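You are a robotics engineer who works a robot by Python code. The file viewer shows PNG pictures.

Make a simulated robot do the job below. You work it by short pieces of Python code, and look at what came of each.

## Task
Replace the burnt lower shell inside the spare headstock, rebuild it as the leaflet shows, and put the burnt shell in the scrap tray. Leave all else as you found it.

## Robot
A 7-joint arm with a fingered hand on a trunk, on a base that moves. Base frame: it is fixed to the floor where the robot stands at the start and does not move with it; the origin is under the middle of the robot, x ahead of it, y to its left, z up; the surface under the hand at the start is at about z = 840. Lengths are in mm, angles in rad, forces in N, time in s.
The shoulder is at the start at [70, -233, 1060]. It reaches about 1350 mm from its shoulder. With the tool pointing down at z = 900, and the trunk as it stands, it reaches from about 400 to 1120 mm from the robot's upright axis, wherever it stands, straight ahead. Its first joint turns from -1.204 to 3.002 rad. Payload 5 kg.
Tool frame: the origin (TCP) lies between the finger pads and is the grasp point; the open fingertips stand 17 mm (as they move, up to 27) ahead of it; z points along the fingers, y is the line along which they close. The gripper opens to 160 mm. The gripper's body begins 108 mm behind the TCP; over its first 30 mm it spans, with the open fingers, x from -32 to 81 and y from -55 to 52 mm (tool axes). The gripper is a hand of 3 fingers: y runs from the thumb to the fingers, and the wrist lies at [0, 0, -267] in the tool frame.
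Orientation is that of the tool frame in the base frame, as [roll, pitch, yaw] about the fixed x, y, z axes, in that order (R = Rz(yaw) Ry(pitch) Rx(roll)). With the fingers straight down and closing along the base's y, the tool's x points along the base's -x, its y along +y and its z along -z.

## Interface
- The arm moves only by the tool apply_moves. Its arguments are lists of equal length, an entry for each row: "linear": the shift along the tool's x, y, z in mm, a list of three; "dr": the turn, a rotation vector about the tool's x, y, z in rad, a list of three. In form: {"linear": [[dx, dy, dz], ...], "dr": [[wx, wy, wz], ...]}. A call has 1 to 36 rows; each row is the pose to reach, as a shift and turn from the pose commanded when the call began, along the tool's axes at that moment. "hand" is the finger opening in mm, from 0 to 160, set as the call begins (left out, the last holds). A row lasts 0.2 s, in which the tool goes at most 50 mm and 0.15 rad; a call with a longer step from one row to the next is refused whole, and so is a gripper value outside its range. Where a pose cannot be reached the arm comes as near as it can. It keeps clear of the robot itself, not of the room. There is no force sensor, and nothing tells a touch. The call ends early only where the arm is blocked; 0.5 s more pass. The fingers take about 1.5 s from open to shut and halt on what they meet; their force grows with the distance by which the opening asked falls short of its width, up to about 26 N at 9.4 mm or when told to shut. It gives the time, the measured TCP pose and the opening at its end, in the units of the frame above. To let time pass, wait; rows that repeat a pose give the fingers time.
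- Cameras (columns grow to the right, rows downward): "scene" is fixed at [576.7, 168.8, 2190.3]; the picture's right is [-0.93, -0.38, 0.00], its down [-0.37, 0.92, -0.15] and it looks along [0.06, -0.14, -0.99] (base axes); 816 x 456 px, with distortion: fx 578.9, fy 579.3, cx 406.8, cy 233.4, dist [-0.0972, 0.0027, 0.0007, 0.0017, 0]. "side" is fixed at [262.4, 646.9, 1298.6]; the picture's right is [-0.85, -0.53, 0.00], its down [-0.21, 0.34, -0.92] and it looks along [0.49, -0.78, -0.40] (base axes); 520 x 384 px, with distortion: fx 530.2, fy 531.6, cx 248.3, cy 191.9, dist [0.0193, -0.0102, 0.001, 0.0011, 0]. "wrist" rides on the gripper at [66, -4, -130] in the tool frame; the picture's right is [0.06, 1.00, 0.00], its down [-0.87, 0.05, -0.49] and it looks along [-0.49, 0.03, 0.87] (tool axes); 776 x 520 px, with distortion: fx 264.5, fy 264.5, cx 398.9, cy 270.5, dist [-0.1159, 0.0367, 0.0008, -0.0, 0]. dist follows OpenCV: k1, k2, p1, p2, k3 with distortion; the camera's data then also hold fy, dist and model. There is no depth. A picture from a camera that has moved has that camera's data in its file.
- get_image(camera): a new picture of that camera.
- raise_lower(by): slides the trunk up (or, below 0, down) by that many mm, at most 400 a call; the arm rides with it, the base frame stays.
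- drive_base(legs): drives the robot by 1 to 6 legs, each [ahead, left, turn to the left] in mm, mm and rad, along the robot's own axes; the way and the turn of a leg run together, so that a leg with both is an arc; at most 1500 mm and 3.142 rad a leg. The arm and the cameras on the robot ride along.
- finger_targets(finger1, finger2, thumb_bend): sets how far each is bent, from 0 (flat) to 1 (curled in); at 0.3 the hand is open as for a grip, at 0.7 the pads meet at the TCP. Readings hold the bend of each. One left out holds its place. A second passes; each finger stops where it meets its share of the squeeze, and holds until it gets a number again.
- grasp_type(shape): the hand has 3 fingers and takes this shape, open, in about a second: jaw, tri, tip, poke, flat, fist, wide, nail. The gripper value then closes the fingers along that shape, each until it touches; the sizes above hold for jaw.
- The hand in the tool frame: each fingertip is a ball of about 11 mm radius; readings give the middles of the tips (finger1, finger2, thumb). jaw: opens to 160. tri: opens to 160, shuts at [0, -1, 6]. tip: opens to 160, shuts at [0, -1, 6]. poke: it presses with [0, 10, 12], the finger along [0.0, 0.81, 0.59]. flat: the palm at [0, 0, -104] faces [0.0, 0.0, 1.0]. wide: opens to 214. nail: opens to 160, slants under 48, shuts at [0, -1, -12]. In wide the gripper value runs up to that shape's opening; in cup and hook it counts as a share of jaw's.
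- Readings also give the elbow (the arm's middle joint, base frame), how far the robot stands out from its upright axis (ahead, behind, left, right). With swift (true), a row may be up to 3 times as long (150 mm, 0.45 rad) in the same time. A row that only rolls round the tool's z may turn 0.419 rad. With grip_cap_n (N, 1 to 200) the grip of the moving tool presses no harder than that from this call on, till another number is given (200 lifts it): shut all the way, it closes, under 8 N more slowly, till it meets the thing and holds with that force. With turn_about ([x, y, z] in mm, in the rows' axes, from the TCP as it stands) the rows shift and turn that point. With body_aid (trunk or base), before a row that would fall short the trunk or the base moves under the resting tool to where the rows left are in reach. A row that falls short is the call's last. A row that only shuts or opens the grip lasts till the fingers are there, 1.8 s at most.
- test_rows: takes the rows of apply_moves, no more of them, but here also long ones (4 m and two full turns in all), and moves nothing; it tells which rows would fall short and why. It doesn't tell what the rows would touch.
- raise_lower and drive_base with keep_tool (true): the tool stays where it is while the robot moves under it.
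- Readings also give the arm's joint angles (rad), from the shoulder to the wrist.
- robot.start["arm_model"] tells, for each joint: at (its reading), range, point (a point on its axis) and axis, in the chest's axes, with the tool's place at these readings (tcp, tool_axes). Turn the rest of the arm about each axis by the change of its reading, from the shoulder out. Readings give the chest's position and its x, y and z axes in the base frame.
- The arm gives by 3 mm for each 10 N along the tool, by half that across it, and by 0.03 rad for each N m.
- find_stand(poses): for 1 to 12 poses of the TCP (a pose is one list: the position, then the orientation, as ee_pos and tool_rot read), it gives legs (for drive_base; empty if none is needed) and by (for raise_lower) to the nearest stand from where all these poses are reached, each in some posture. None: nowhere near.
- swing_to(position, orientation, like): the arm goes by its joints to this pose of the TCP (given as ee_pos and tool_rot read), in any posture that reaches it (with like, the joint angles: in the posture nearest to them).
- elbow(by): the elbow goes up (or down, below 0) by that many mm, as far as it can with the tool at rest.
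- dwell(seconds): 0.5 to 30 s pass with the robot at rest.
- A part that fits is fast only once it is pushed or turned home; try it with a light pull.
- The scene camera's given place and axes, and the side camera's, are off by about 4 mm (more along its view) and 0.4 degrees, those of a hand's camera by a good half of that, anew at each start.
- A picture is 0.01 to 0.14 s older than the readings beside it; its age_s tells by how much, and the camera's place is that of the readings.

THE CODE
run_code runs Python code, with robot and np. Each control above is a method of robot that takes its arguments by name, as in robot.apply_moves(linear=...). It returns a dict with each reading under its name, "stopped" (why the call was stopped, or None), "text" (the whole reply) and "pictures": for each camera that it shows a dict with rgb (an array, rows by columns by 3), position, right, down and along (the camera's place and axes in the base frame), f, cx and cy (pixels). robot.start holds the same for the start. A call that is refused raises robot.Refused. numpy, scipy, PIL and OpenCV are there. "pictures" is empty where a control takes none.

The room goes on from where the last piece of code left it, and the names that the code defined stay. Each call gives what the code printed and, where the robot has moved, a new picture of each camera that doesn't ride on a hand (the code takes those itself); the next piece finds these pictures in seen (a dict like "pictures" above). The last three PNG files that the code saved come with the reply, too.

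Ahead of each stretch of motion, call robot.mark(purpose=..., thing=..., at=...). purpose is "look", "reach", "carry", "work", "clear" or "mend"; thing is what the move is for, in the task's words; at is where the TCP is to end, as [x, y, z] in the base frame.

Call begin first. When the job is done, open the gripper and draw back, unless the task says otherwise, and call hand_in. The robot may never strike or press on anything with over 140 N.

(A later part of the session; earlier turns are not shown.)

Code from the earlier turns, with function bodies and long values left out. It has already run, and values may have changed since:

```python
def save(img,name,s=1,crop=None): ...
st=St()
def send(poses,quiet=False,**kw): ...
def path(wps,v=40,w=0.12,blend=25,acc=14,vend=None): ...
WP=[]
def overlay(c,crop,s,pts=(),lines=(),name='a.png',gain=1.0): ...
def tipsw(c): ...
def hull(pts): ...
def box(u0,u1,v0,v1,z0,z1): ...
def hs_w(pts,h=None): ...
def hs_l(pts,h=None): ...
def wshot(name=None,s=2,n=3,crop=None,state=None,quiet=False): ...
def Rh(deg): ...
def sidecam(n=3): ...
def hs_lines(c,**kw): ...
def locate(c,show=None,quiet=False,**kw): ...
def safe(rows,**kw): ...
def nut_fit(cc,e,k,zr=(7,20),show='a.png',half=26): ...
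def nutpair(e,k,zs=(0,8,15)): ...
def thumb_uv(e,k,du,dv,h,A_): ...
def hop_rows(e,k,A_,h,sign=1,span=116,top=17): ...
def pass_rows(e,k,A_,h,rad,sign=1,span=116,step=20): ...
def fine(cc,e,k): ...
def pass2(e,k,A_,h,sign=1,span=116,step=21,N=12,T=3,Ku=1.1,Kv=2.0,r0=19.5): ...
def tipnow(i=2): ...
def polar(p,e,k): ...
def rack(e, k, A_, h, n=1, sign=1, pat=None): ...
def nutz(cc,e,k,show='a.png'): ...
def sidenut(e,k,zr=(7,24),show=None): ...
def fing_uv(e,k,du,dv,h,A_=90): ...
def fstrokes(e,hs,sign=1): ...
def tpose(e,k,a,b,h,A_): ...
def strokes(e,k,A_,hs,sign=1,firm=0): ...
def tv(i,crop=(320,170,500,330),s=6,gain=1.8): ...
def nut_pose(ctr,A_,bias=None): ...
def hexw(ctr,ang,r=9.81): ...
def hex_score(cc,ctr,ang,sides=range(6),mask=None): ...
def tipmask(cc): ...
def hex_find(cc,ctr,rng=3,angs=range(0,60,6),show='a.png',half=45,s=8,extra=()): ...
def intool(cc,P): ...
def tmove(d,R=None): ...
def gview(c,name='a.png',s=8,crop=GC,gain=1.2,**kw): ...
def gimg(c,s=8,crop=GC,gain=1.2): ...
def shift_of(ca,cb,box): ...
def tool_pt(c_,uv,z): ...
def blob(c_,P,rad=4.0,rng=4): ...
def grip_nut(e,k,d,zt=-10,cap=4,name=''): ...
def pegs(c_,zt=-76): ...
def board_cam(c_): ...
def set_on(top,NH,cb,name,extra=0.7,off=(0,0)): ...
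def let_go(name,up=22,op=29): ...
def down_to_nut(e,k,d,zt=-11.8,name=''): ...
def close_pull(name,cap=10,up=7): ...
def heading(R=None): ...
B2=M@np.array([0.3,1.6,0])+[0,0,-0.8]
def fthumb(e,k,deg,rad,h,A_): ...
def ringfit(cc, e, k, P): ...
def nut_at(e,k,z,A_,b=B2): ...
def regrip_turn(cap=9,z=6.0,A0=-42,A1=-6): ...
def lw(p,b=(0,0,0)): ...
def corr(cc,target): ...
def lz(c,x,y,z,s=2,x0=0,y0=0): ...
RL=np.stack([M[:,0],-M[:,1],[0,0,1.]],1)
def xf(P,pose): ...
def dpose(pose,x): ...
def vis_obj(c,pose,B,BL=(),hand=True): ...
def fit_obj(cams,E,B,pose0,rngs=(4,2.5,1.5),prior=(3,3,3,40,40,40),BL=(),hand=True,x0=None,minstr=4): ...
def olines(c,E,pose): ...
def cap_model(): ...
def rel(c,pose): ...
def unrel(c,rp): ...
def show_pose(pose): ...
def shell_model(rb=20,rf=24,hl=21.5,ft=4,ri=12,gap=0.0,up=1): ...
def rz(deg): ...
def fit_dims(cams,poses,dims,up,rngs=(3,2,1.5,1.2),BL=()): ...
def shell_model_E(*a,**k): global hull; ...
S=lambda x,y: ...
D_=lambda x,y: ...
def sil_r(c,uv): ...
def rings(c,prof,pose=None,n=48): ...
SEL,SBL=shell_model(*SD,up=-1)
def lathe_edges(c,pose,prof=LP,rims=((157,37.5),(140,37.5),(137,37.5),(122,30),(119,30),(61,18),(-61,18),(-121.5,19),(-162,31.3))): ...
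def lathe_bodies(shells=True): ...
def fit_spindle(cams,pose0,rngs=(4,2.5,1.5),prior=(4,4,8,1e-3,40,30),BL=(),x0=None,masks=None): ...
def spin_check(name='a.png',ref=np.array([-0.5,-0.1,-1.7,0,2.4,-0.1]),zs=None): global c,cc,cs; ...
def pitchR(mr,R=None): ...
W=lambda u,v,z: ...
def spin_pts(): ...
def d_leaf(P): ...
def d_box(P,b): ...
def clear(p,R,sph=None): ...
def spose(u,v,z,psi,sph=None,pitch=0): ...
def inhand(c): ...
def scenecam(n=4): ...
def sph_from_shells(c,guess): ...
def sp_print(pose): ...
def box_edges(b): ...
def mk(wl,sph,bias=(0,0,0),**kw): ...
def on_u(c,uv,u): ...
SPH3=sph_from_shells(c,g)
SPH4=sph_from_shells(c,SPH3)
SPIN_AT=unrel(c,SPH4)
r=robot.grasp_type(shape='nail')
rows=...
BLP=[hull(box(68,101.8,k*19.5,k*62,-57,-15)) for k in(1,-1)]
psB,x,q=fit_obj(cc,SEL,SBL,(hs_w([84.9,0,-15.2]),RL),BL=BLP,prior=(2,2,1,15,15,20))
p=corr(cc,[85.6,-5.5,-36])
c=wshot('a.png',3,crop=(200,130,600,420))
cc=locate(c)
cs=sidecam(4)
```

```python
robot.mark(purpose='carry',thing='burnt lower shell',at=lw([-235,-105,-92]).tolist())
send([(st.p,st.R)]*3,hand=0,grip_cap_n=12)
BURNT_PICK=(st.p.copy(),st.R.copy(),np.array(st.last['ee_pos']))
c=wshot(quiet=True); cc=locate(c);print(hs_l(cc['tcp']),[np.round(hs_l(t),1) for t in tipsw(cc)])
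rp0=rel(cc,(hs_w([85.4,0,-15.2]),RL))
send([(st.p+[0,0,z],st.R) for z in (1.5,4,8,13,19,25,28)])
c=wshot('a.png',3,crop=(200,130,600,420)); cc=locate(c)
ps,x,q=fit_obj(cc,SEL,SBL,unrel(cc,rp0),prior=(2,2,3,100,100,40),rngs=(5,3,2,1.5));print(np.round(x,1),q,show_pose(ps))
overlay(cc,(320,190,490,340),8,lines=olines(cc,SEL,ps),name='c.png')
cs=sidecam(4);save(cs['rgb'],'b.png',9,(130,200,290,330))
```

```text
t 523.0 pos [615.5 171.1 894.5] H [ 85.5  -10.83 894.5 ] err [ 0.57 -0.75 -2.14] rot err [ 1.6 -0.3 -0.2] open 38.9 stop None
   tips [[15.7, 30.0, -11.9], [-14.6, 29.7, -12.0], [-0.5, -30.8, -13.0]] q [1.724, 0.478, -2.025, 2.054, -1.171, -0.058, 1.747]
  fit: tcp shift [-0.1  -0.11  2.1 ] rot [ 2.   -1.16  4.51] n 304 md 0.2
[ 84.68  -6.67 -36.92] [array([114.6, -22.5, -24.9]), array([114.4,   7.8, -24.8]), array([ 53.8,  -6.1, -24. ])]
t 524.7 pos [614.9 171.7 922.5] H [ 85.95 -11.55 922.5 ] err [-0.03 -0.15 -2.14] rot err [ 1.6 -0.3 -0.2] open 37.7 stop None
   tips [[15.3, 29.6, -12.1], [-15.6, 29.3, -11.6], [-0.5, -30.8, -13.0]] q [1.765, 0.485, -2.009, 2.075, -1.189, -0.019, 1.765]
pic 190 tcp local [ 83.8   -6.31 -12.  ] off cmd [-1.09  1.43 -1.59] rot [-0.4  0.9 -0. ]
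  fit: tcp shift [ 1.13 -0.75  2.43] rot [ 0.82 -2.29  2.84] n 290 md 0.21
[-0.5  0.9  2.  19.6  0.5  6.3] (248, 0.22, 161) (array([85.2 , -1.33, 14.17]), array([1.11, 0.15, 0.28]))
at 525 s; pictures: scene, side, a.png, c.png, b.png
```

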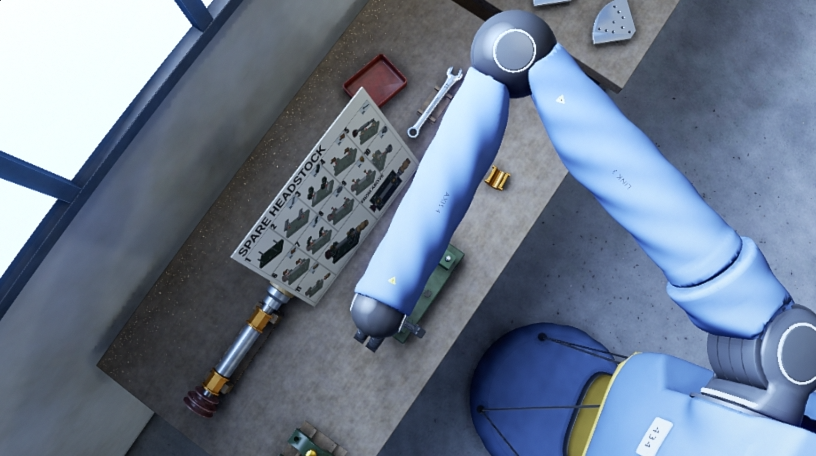

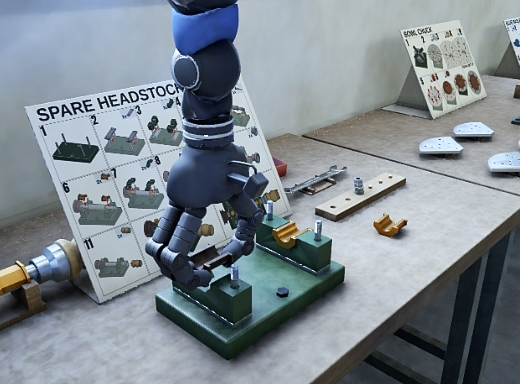

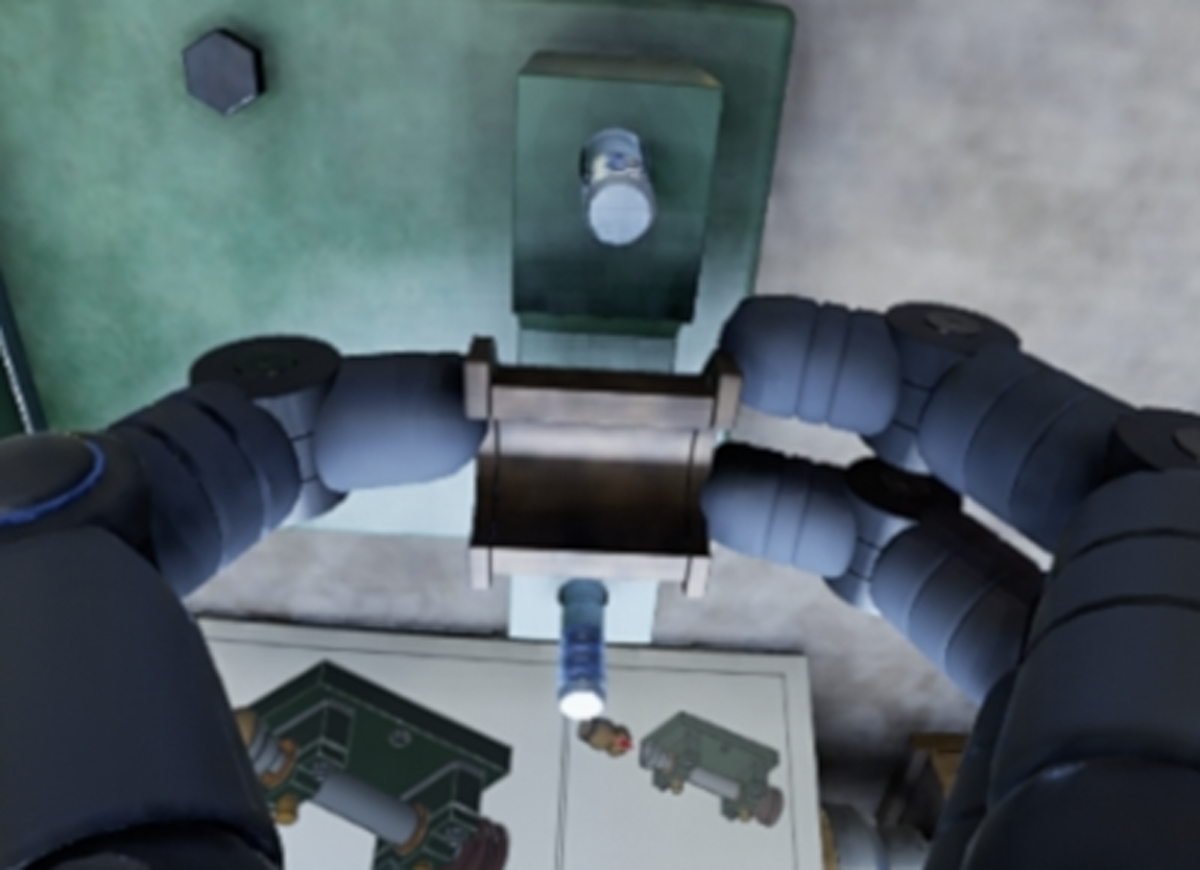

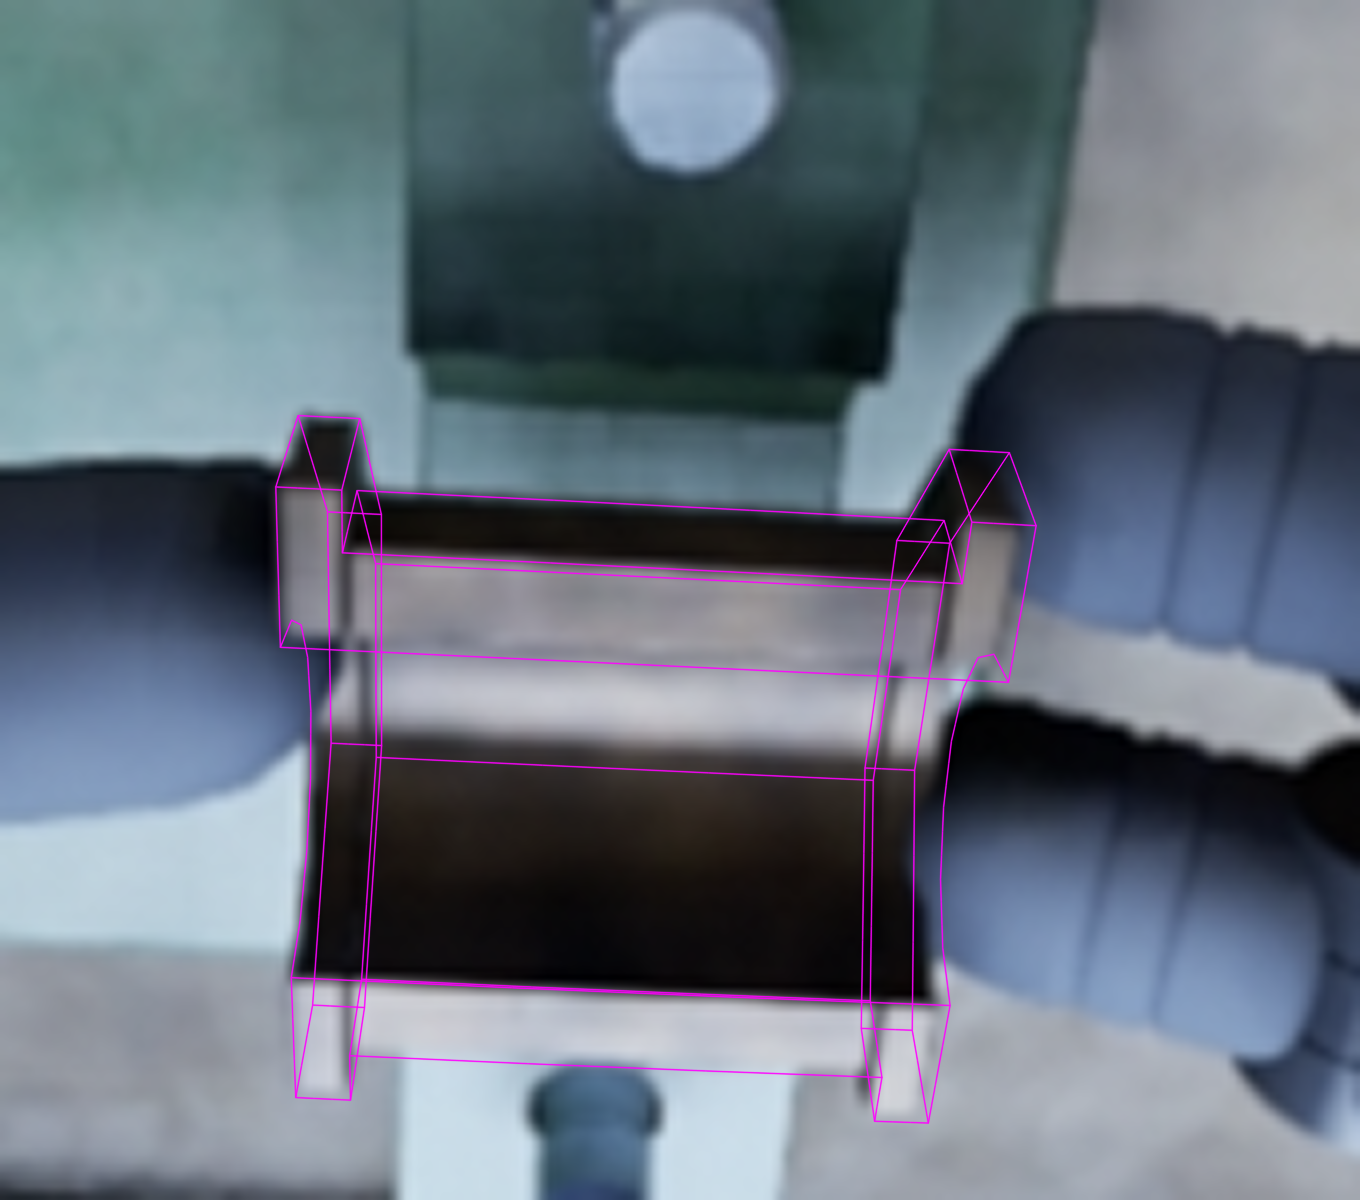

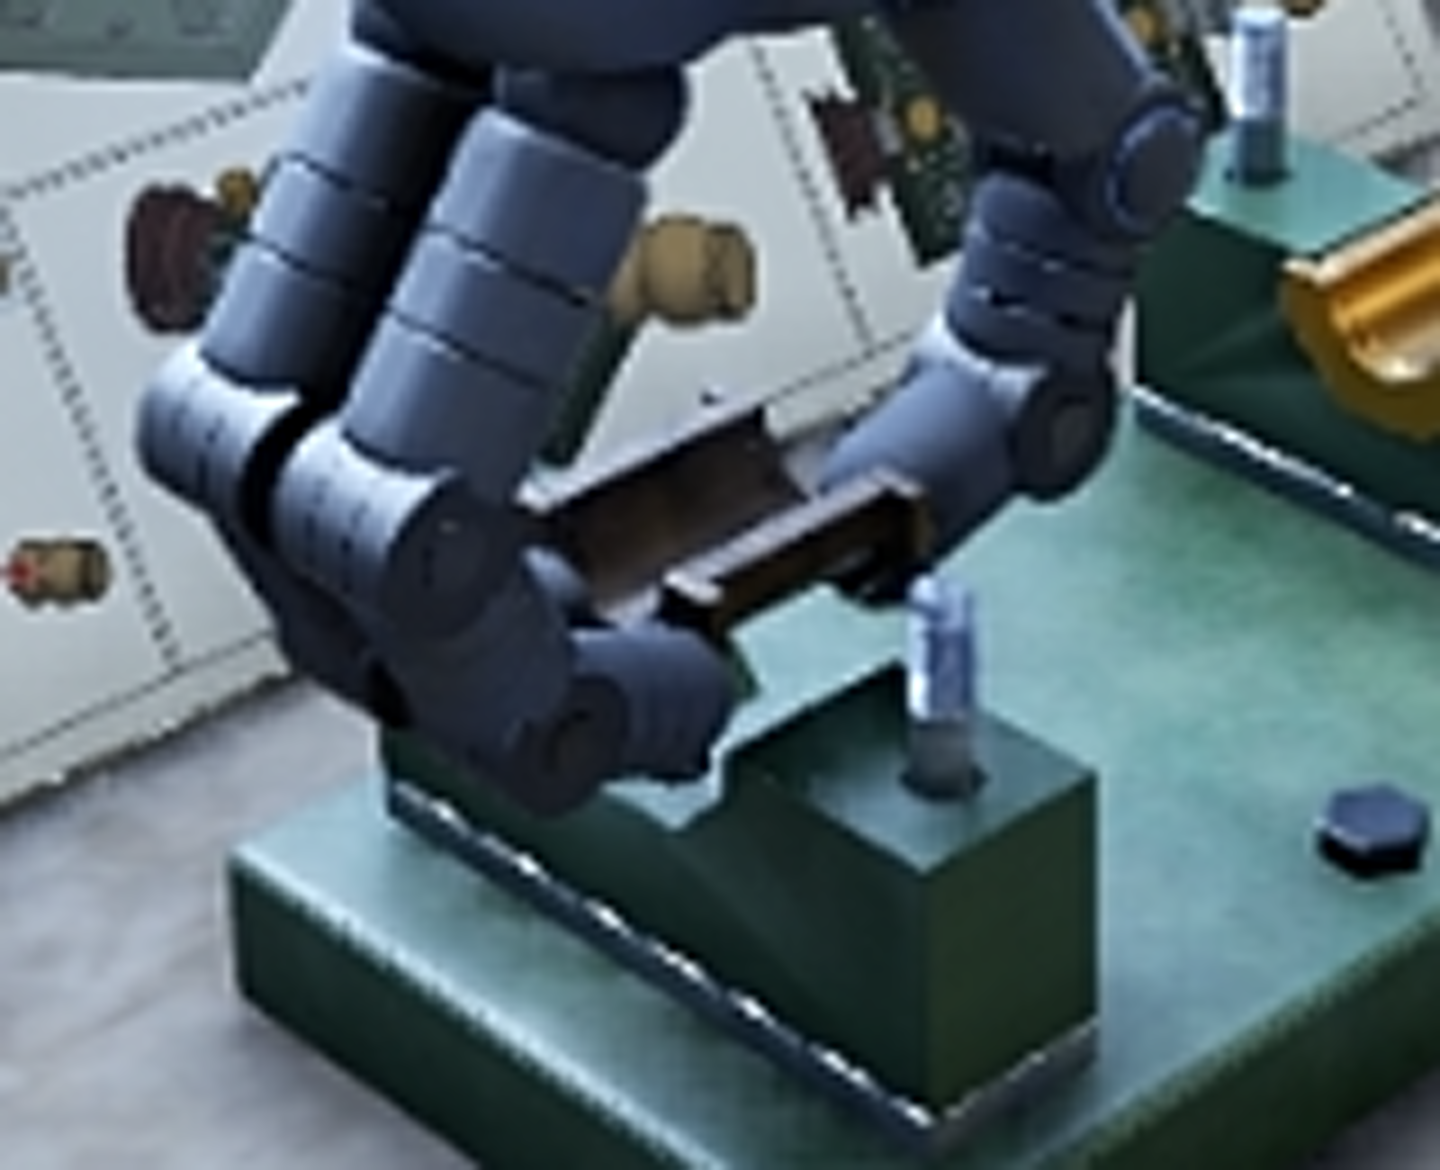

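```python
BSH=rel(cc,ps)
rows=path([(lw([80,-6,42]),Rh(0),22),(lw([-130,-65,50]),Rh(0),45),(lw([-232,-105,-20]),Rh(0),38),(lw([-235,-107,-82]),Rh(0),24),(lw([-235,-107,-91]),Rh(0),5)],blend=18,acc=12)
safe(rows)
c=wshot('a.png',2)
ps,x,q=fit_obj(c,SEL,SBL,unrel(c,BSH),prior=(2,2,3,100,100,40),rngs=(5,3,2,1.5));print(np.round(x,1),q,show_pose(ps))
cs=sidecam(4);save(cs['rgb'],'b.png',9,(330,170,490,300))
```

```text
t 528.6 pos [ 450.5 -119.6  841.8] H [-234.22 -108.37  841.8 ] err [ 1.19 -0.33 -2.25] rot err [ 1.6 -0.3 -0.2] open 37.1 stop None
   tips [[15.0, 28.8, -12.3], [-15.6, 29.3, -11.6], [-0.1, -31.4, -12.6]] q [1.691, 1.152, -2.171, 2.358, -1.18, -0.309, 1.346]
pic 191 tcp local [-235.93 -104.95  -92.56] off cmd [-0.93  2.05 -1.56] rot [ 1.3  0.  -0.4]
[ -1.   -0.1   0.2  32.2 -27.2   0.5] (234, 0.26, 135) (array([-236.69,  -99.12,  -68.59]), array([ 3.05, -1.44,  0.11]))
at 529 s; pictures: scene, side, a.png, b.png
```

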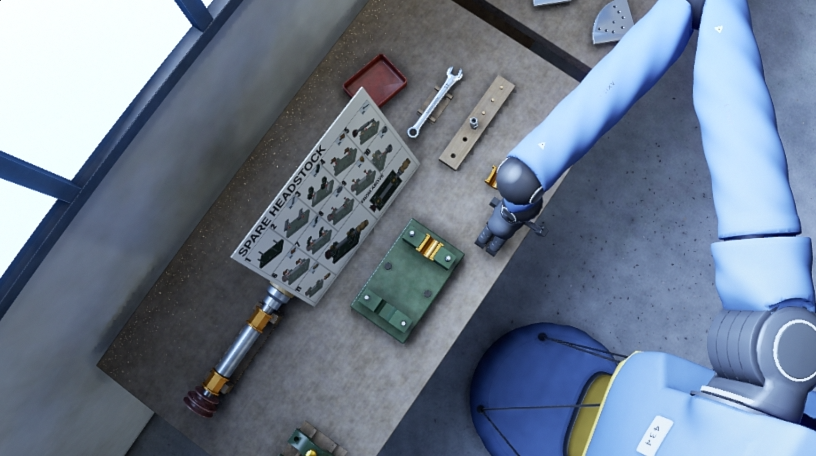

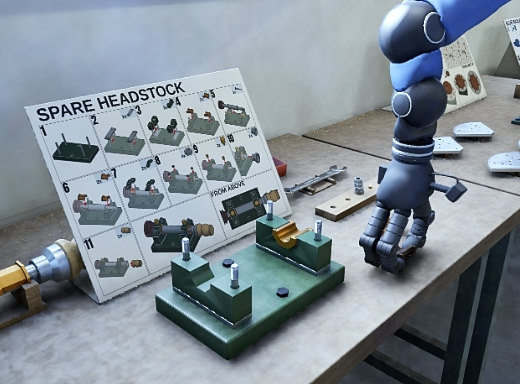

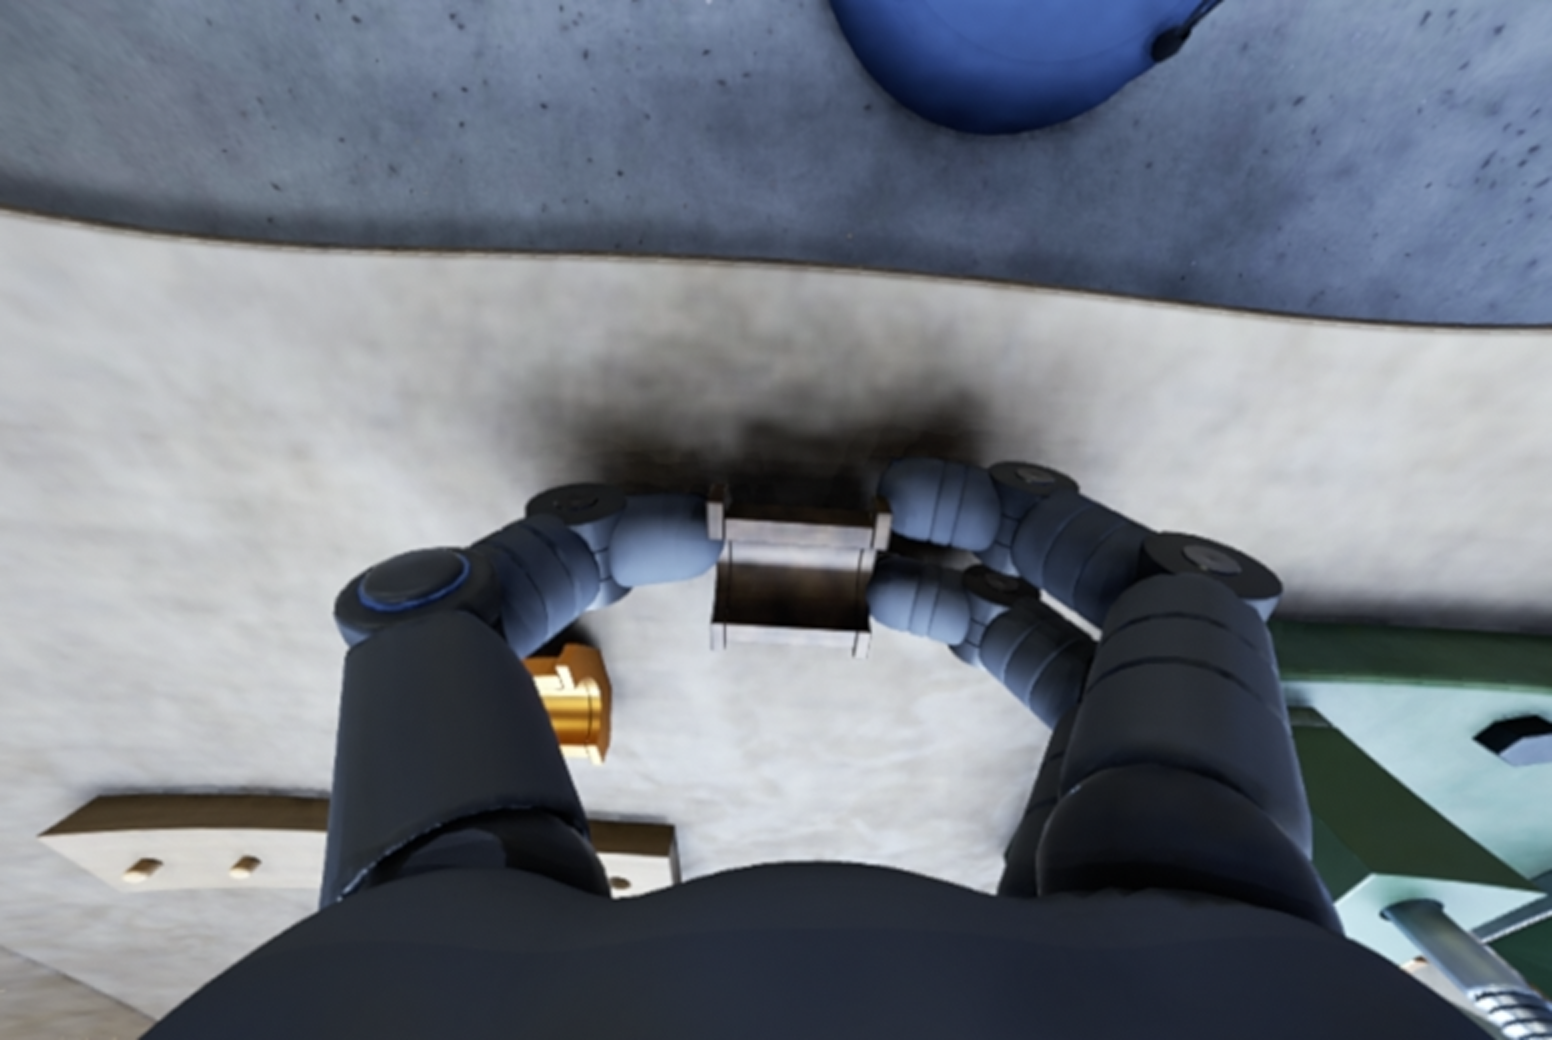

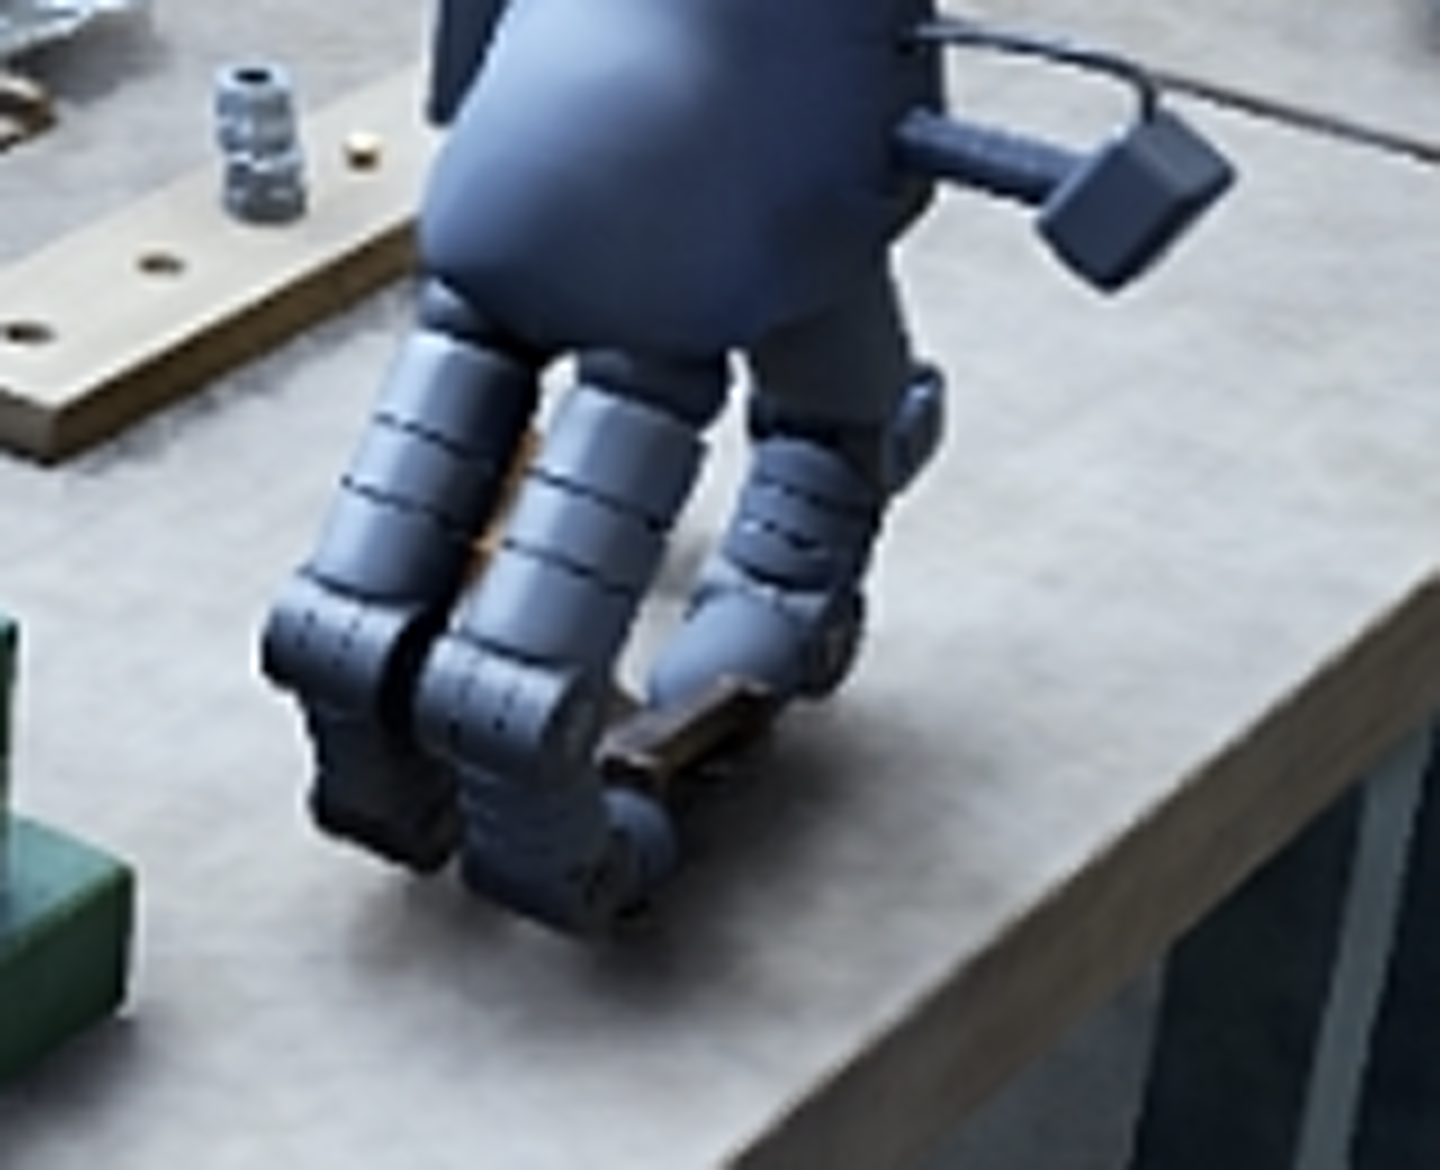

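```python
send([(st.p+[0,0,z],st.R) for z in (-1.5,-3)])
robot.mark(purpose='clear',thing='burnt lower shell',at=lw([-235,-105,-60]).tolist())
send([(st.p,st.R)],hand=48)
c=wshot('a.png',3,crop=(200,130,600,420))
ps,x,q=fit_obj(c,SEL,SBL,unrel(c,BSH),prior=(2,2,3,100,100,40),rngs=(5,3,2,1.5));print(np.round(x,1),q,show_pose(ps));BURNT_AT=ps
BURNT_PARK=(st.p.copy(),st.R.copy(),np.array(st.last['ee_pos']))
overlay(c,(320,190,490,340),8,lines=olines(c,SEL,ps),name='c.png')
```

```text
t 529.2 pos [ 450.6 -120.2  839.2] H [-234.78 -108.14  839.2 ] err [ 1.29 -0.93 -1.85] rot err [ 1.6 -0.3 -0.2] open 37.1 stop None
   tips [[15.0, 28.8, -12.3], [-15.6, 29.3, -11.6], [-0.1, -31.4, -12.6]] q [1.686, 1.15, -2.173, 2.356, -1.176, -0.314, 1.344]
t 530.5 pos [ 451.1 -120.3  839. ] H [-234.77 -107.63  839.  ] err [ 1.79 -1.03 -2.05] rot err [ 1.6 -0.3 -0.2] open 47.8 stop None
   tips [[15.1, 32.6, -12.2], [-15.1, 34.2, -12.1], [0.0, -37.1, -13.0]] q [1.686, 1.15, -2.171, 2.354, -1.175, -0.312, 1.342]
pic 192 tcp local [-235.75 -105.06  -95.86] off cmd [-0.75  1.94 -1.86] rot [-2.3 -0.9  0.7]
[ -0.1   0.2  -1.6   4.5  35.9 -32.6] (287, 0.39, 150) (array([-235.56,  -99.58,  -73.7 ]), array([ 1.35,  2.38, -1.69]))
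at 530 s; pictures: scene, side, a.png, c.png
```

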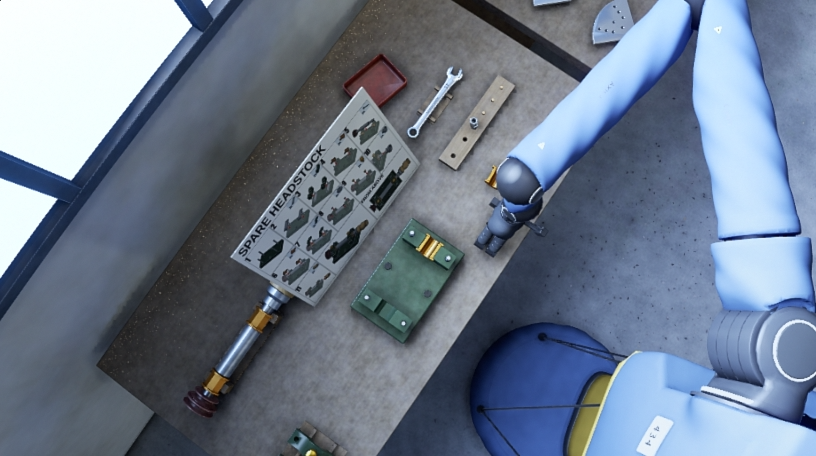

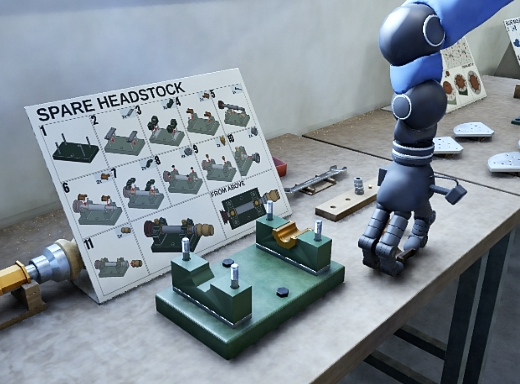

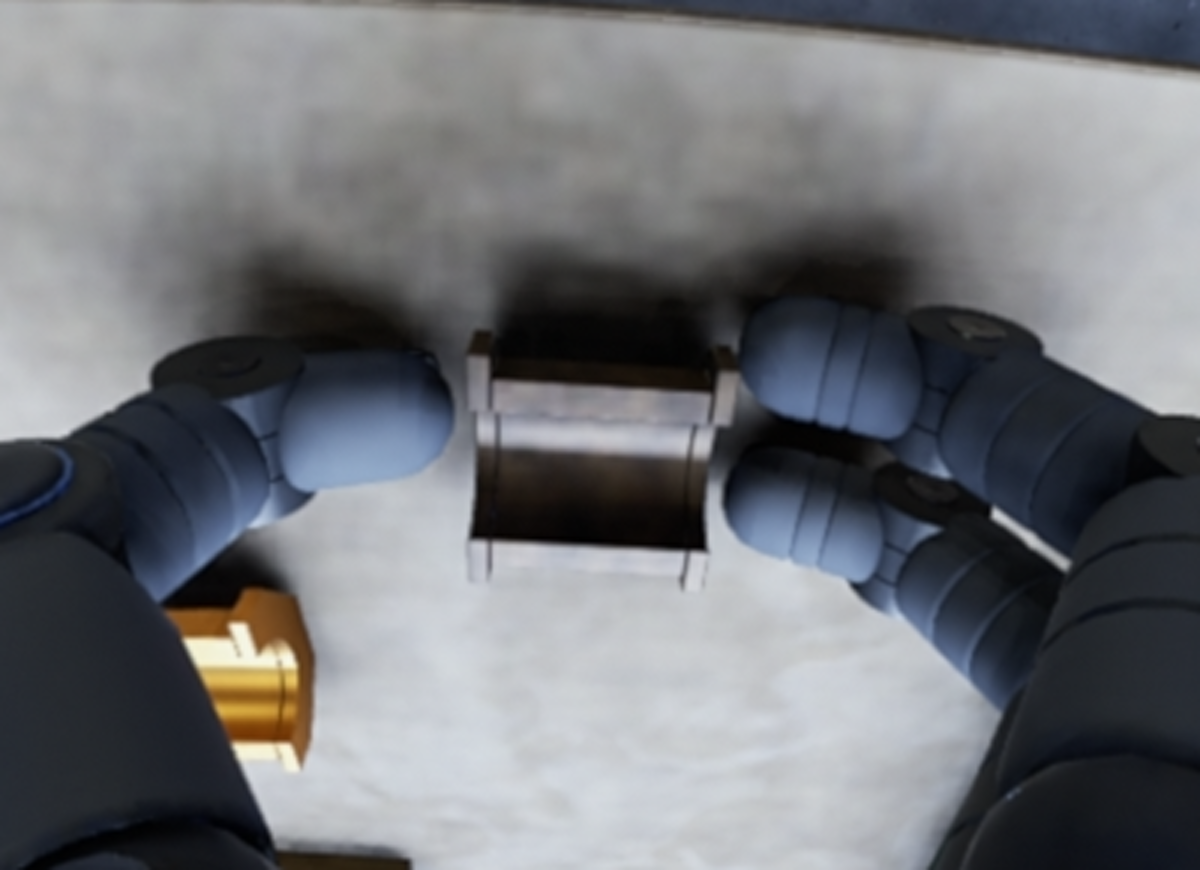

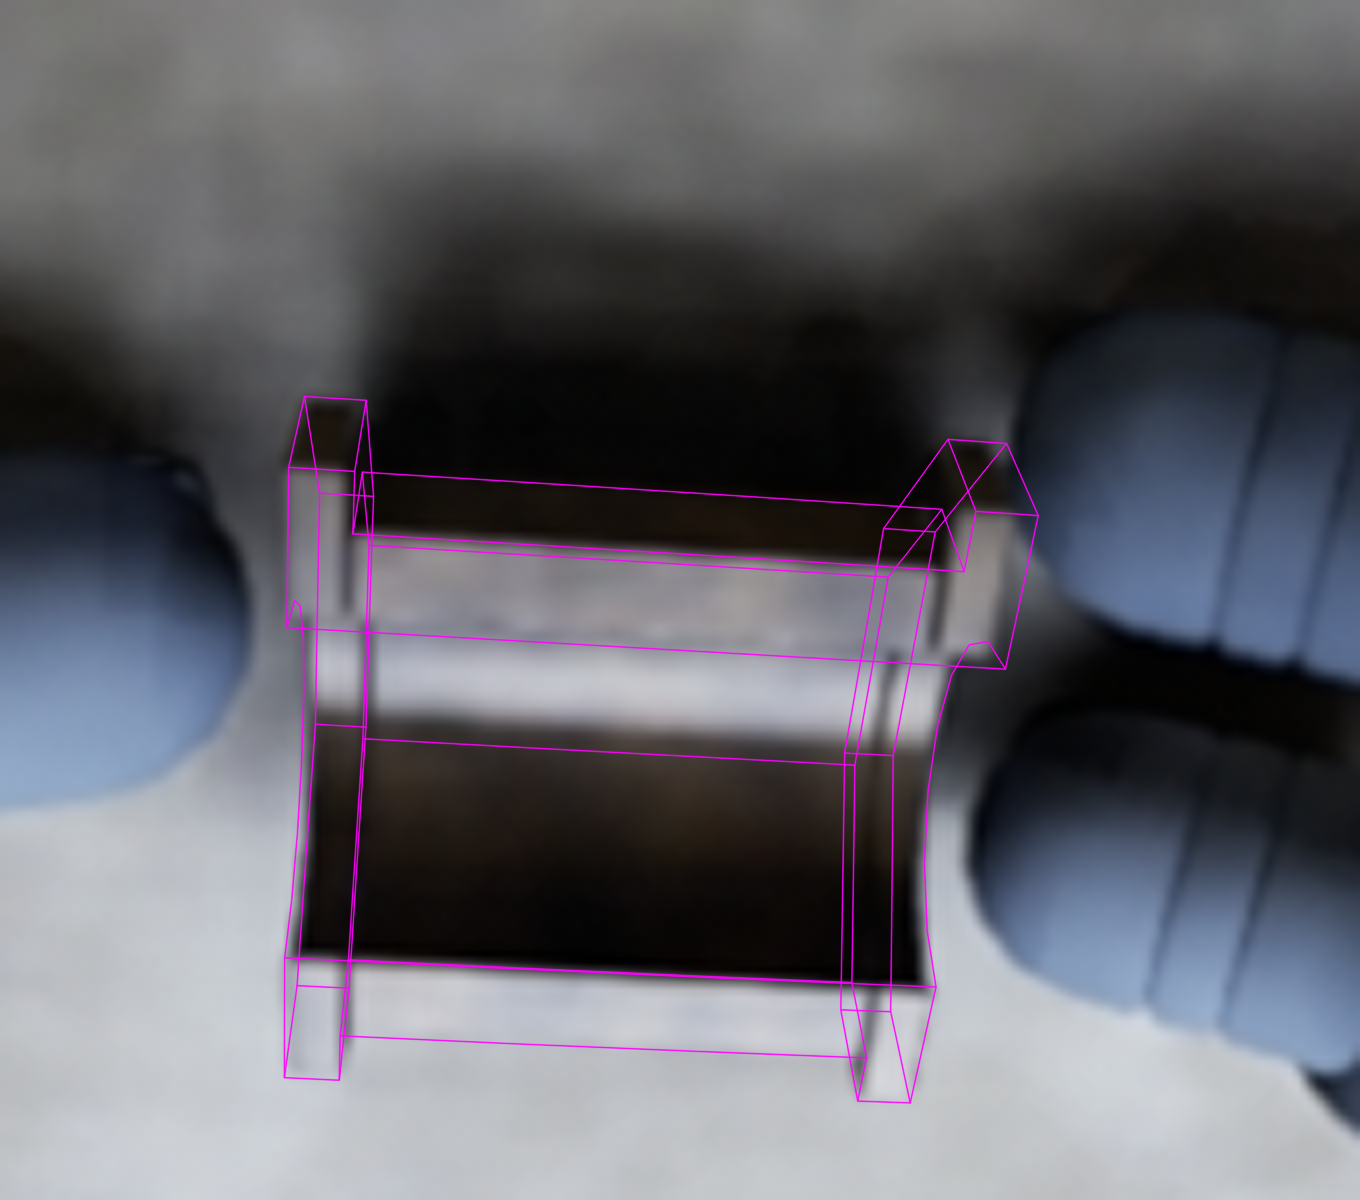

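```python
SD=[19,22.8,21.2,3.6,12.5];SEU,SBU=shell_model(*SD,up=1);SEL,SBL=shell_model(*SD,up=-1)
robot.mark(purpose='reach',thing='new shell',at=lw([-317,-45,-96]).tolist())
rows=path([(st.p+[0,0,36],Rh(0),14),(lw([-300,-58,-50]),Rh(5),30),(lw([-317,-47.5,-62]),Rh(6.3),14)],blend=8,acc=10)
safe(rows)
c=wshot('a.png',3,crop=(200,130,600,420))
best=None
for dx in(-2,0,2):
  for dy in(-2,0,2):
    r_=fit_obj(c,SEL,SBL,(hs_w([-317.4+dx,-39.6+dy,-75]),rz(6.2)@RL),prior=(3,3,3,8,8,40),rngs=(4,3,2,1.5))
    if best is None or r_[2][2]>best[2][2]: best=r_
ps,x,q=best;print(np.round(x,1),q,show_pose(ps));NEW_AT=ps
overlay(c,(320,170,490,320),8,lines=olines(c,SEL,ps),name='c.png')
```

```text
t 532.7 pos [ 490.6 -212.2  871.8] H [-315.83  -49.02  871.8 ] err [ 0.79 -0.07 -1.25] rot err [1.9 2.8 2.9] open 48.3 stop None
   tips [[14.7, 34.3, -12.1], [-14.3, 33.9, -12.2], [0.3, -36.4, -12.7]] q [1.763, 1.309, -2.128, 2.236, -1.246, -0.188, 0.986]
pic 193 tcp local [-315.82  -45.72  -62.58] off cmd [ 1.18  1.78 -0.58] rot [1.2 0.4 3.2]
[-0.3 -2.3  0.3 -0.  -1.2 -9.2] (257, 0.25, 168) (array([-319.46,  -37.27,  -74.66]), array([ 0.  , -0.07,  5.67]))
at 533 s; pictures: scene, side, a.png, c.png
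```

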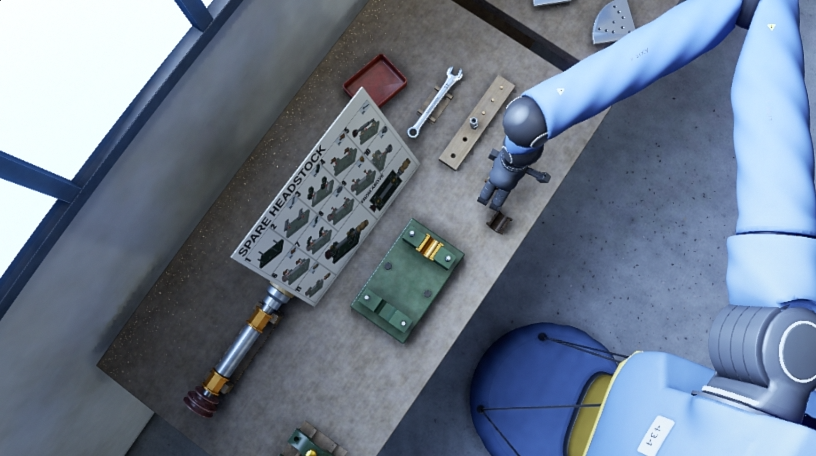

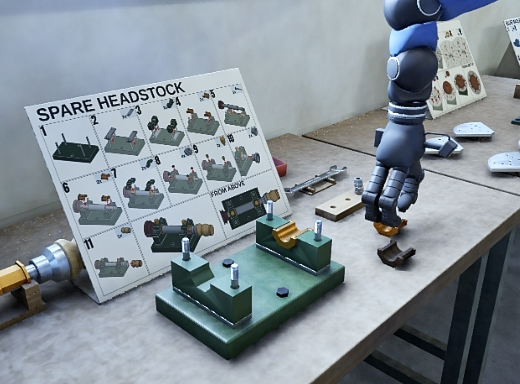

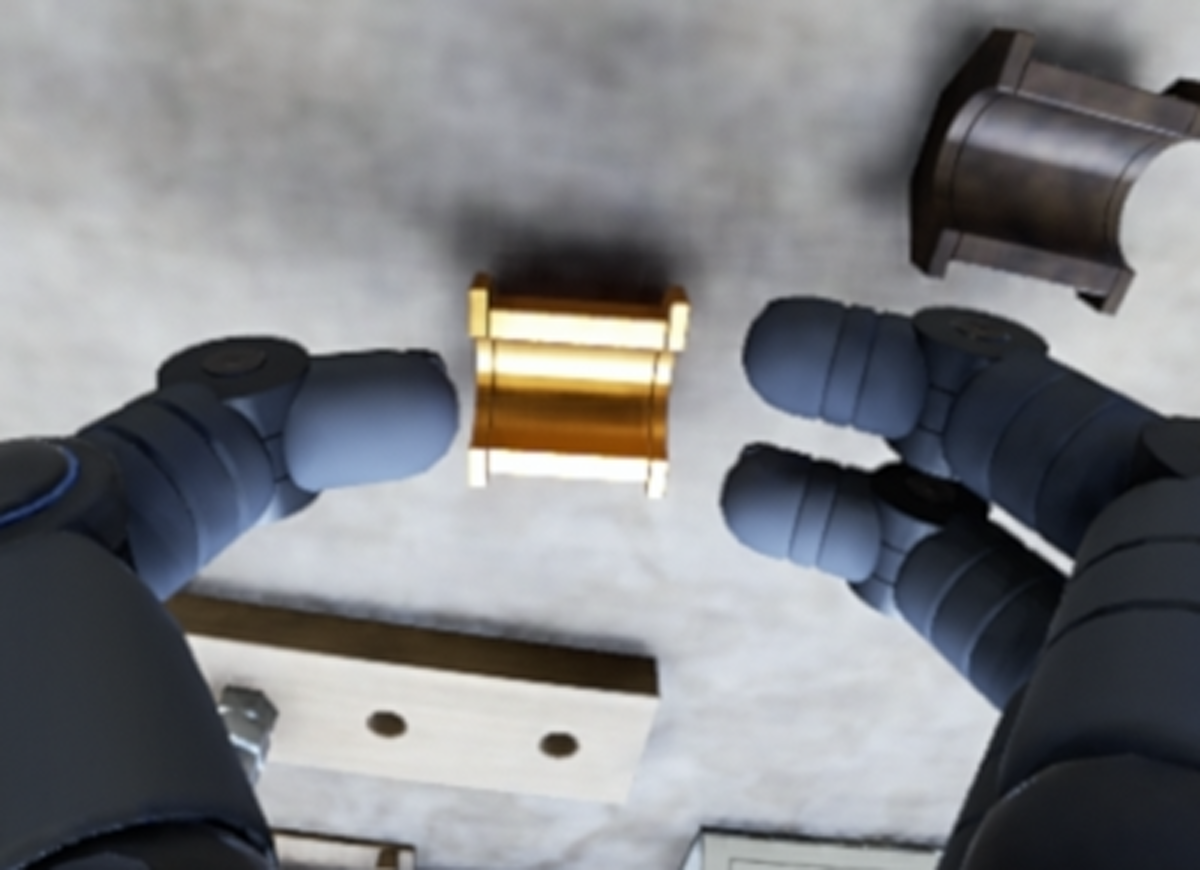

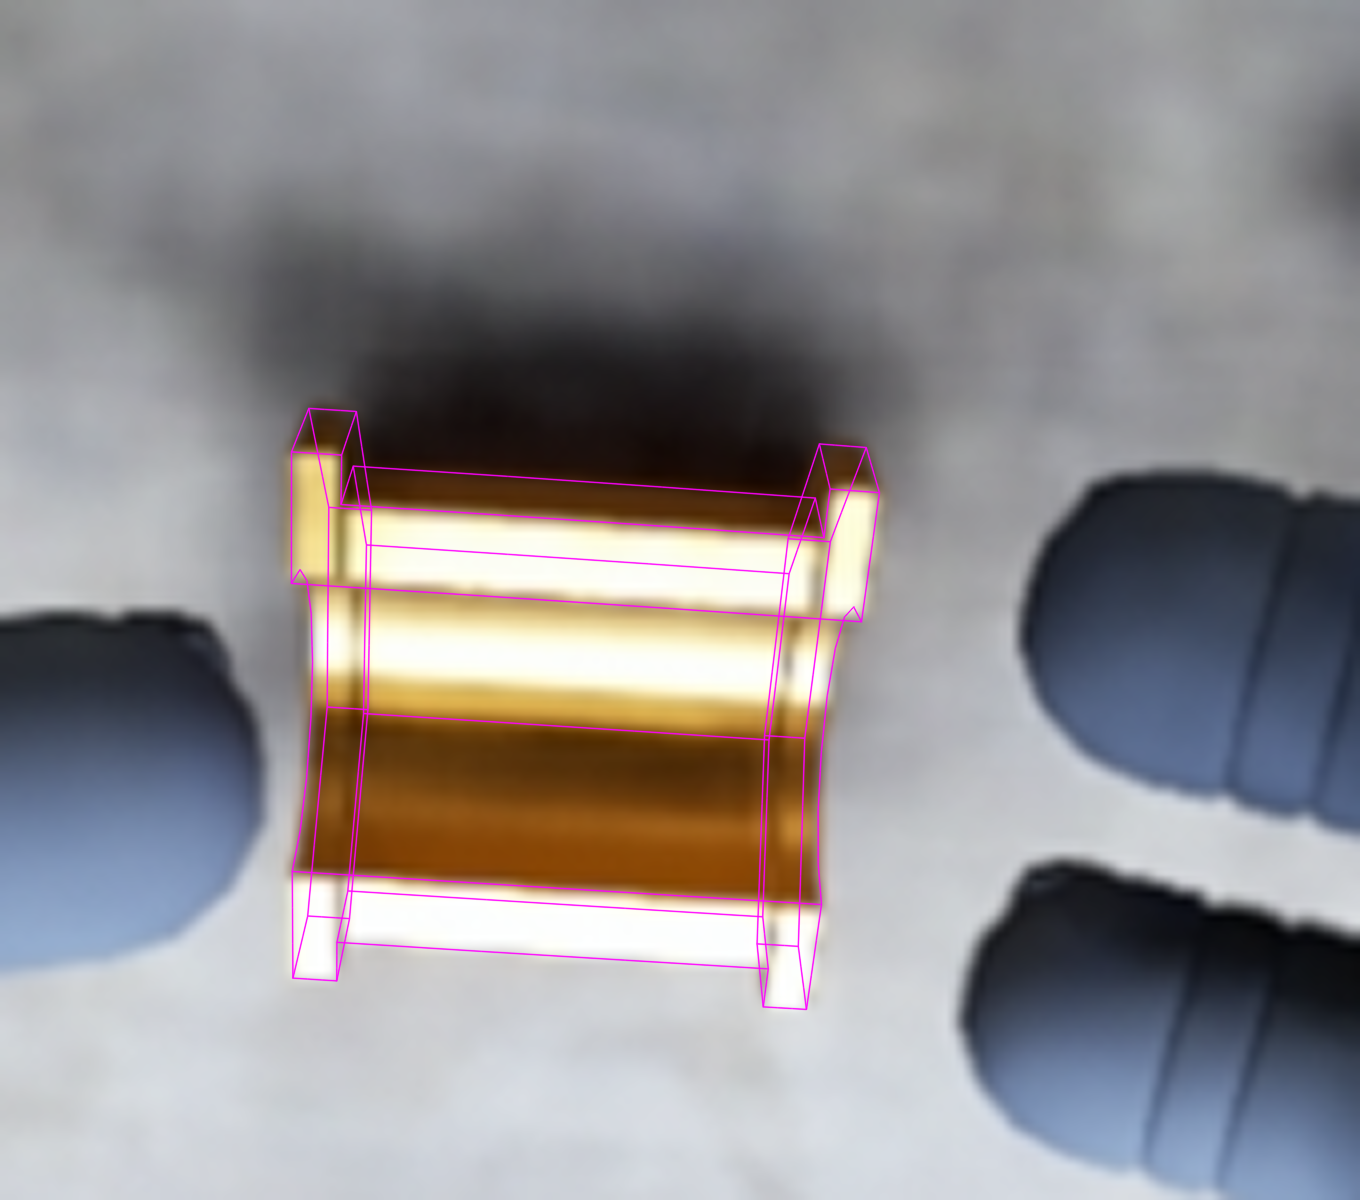

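```python
tg=xf([0,5.0,-21.3],NEW_AT);p=st.p+(tg-c['tcp']);R_=Rh(5.5)
send(path([(p+[0,0,27],R_,8),(p,R_,8)],blend=2,acc=6))
c=wshot('a.png',3,crop=(200,130,600,420))
ps,x,q=fit_obj(c,SEL,SBL,NEW_AT,prior=(3,3,3,8,8,40),rngs=(4,3,2,1.5));print(np.round(x,1),q,show_pose(ps));print('in tool',rel(c,ps)[0])
overlay(c,(320,190,490,340),8,lines=olines(c,SEL,ps),name='c.png')
```

```text
t 534.3 pos [ 493.5 -218.   839.7] H [-320.85  -44.92  839.7 ] err [ 1.17 -1.12  0.04] rot err [-3.8 -1.6  2.8] open 48.3 stop None
   tips [[14.7, 34.3, -12.1], [-14.3, 33.9, -12.2], [0.3, -36.4, -12.7]] q [1.702, 1.29, -2.149, 2.192, -1.18, -0.236, 0.963]
pic 194 tcp local [-320.42  -41.29  -95.5 ] off cmd [ 0.69  2.73 -0.12] rot [-5.9 -0.3  1.9]
[-0.5 -0.1  0.7  2.4  0.9 -2.6] (294, 0.2, 195) (array([-319.91,  -37.11,  -73.93]), array([ 0.14, -0.01,  5.53]))
in tool [ -4.23  -0.03 -21.57]
at 534 s; pictures: scene, side, a.png, c.png
```

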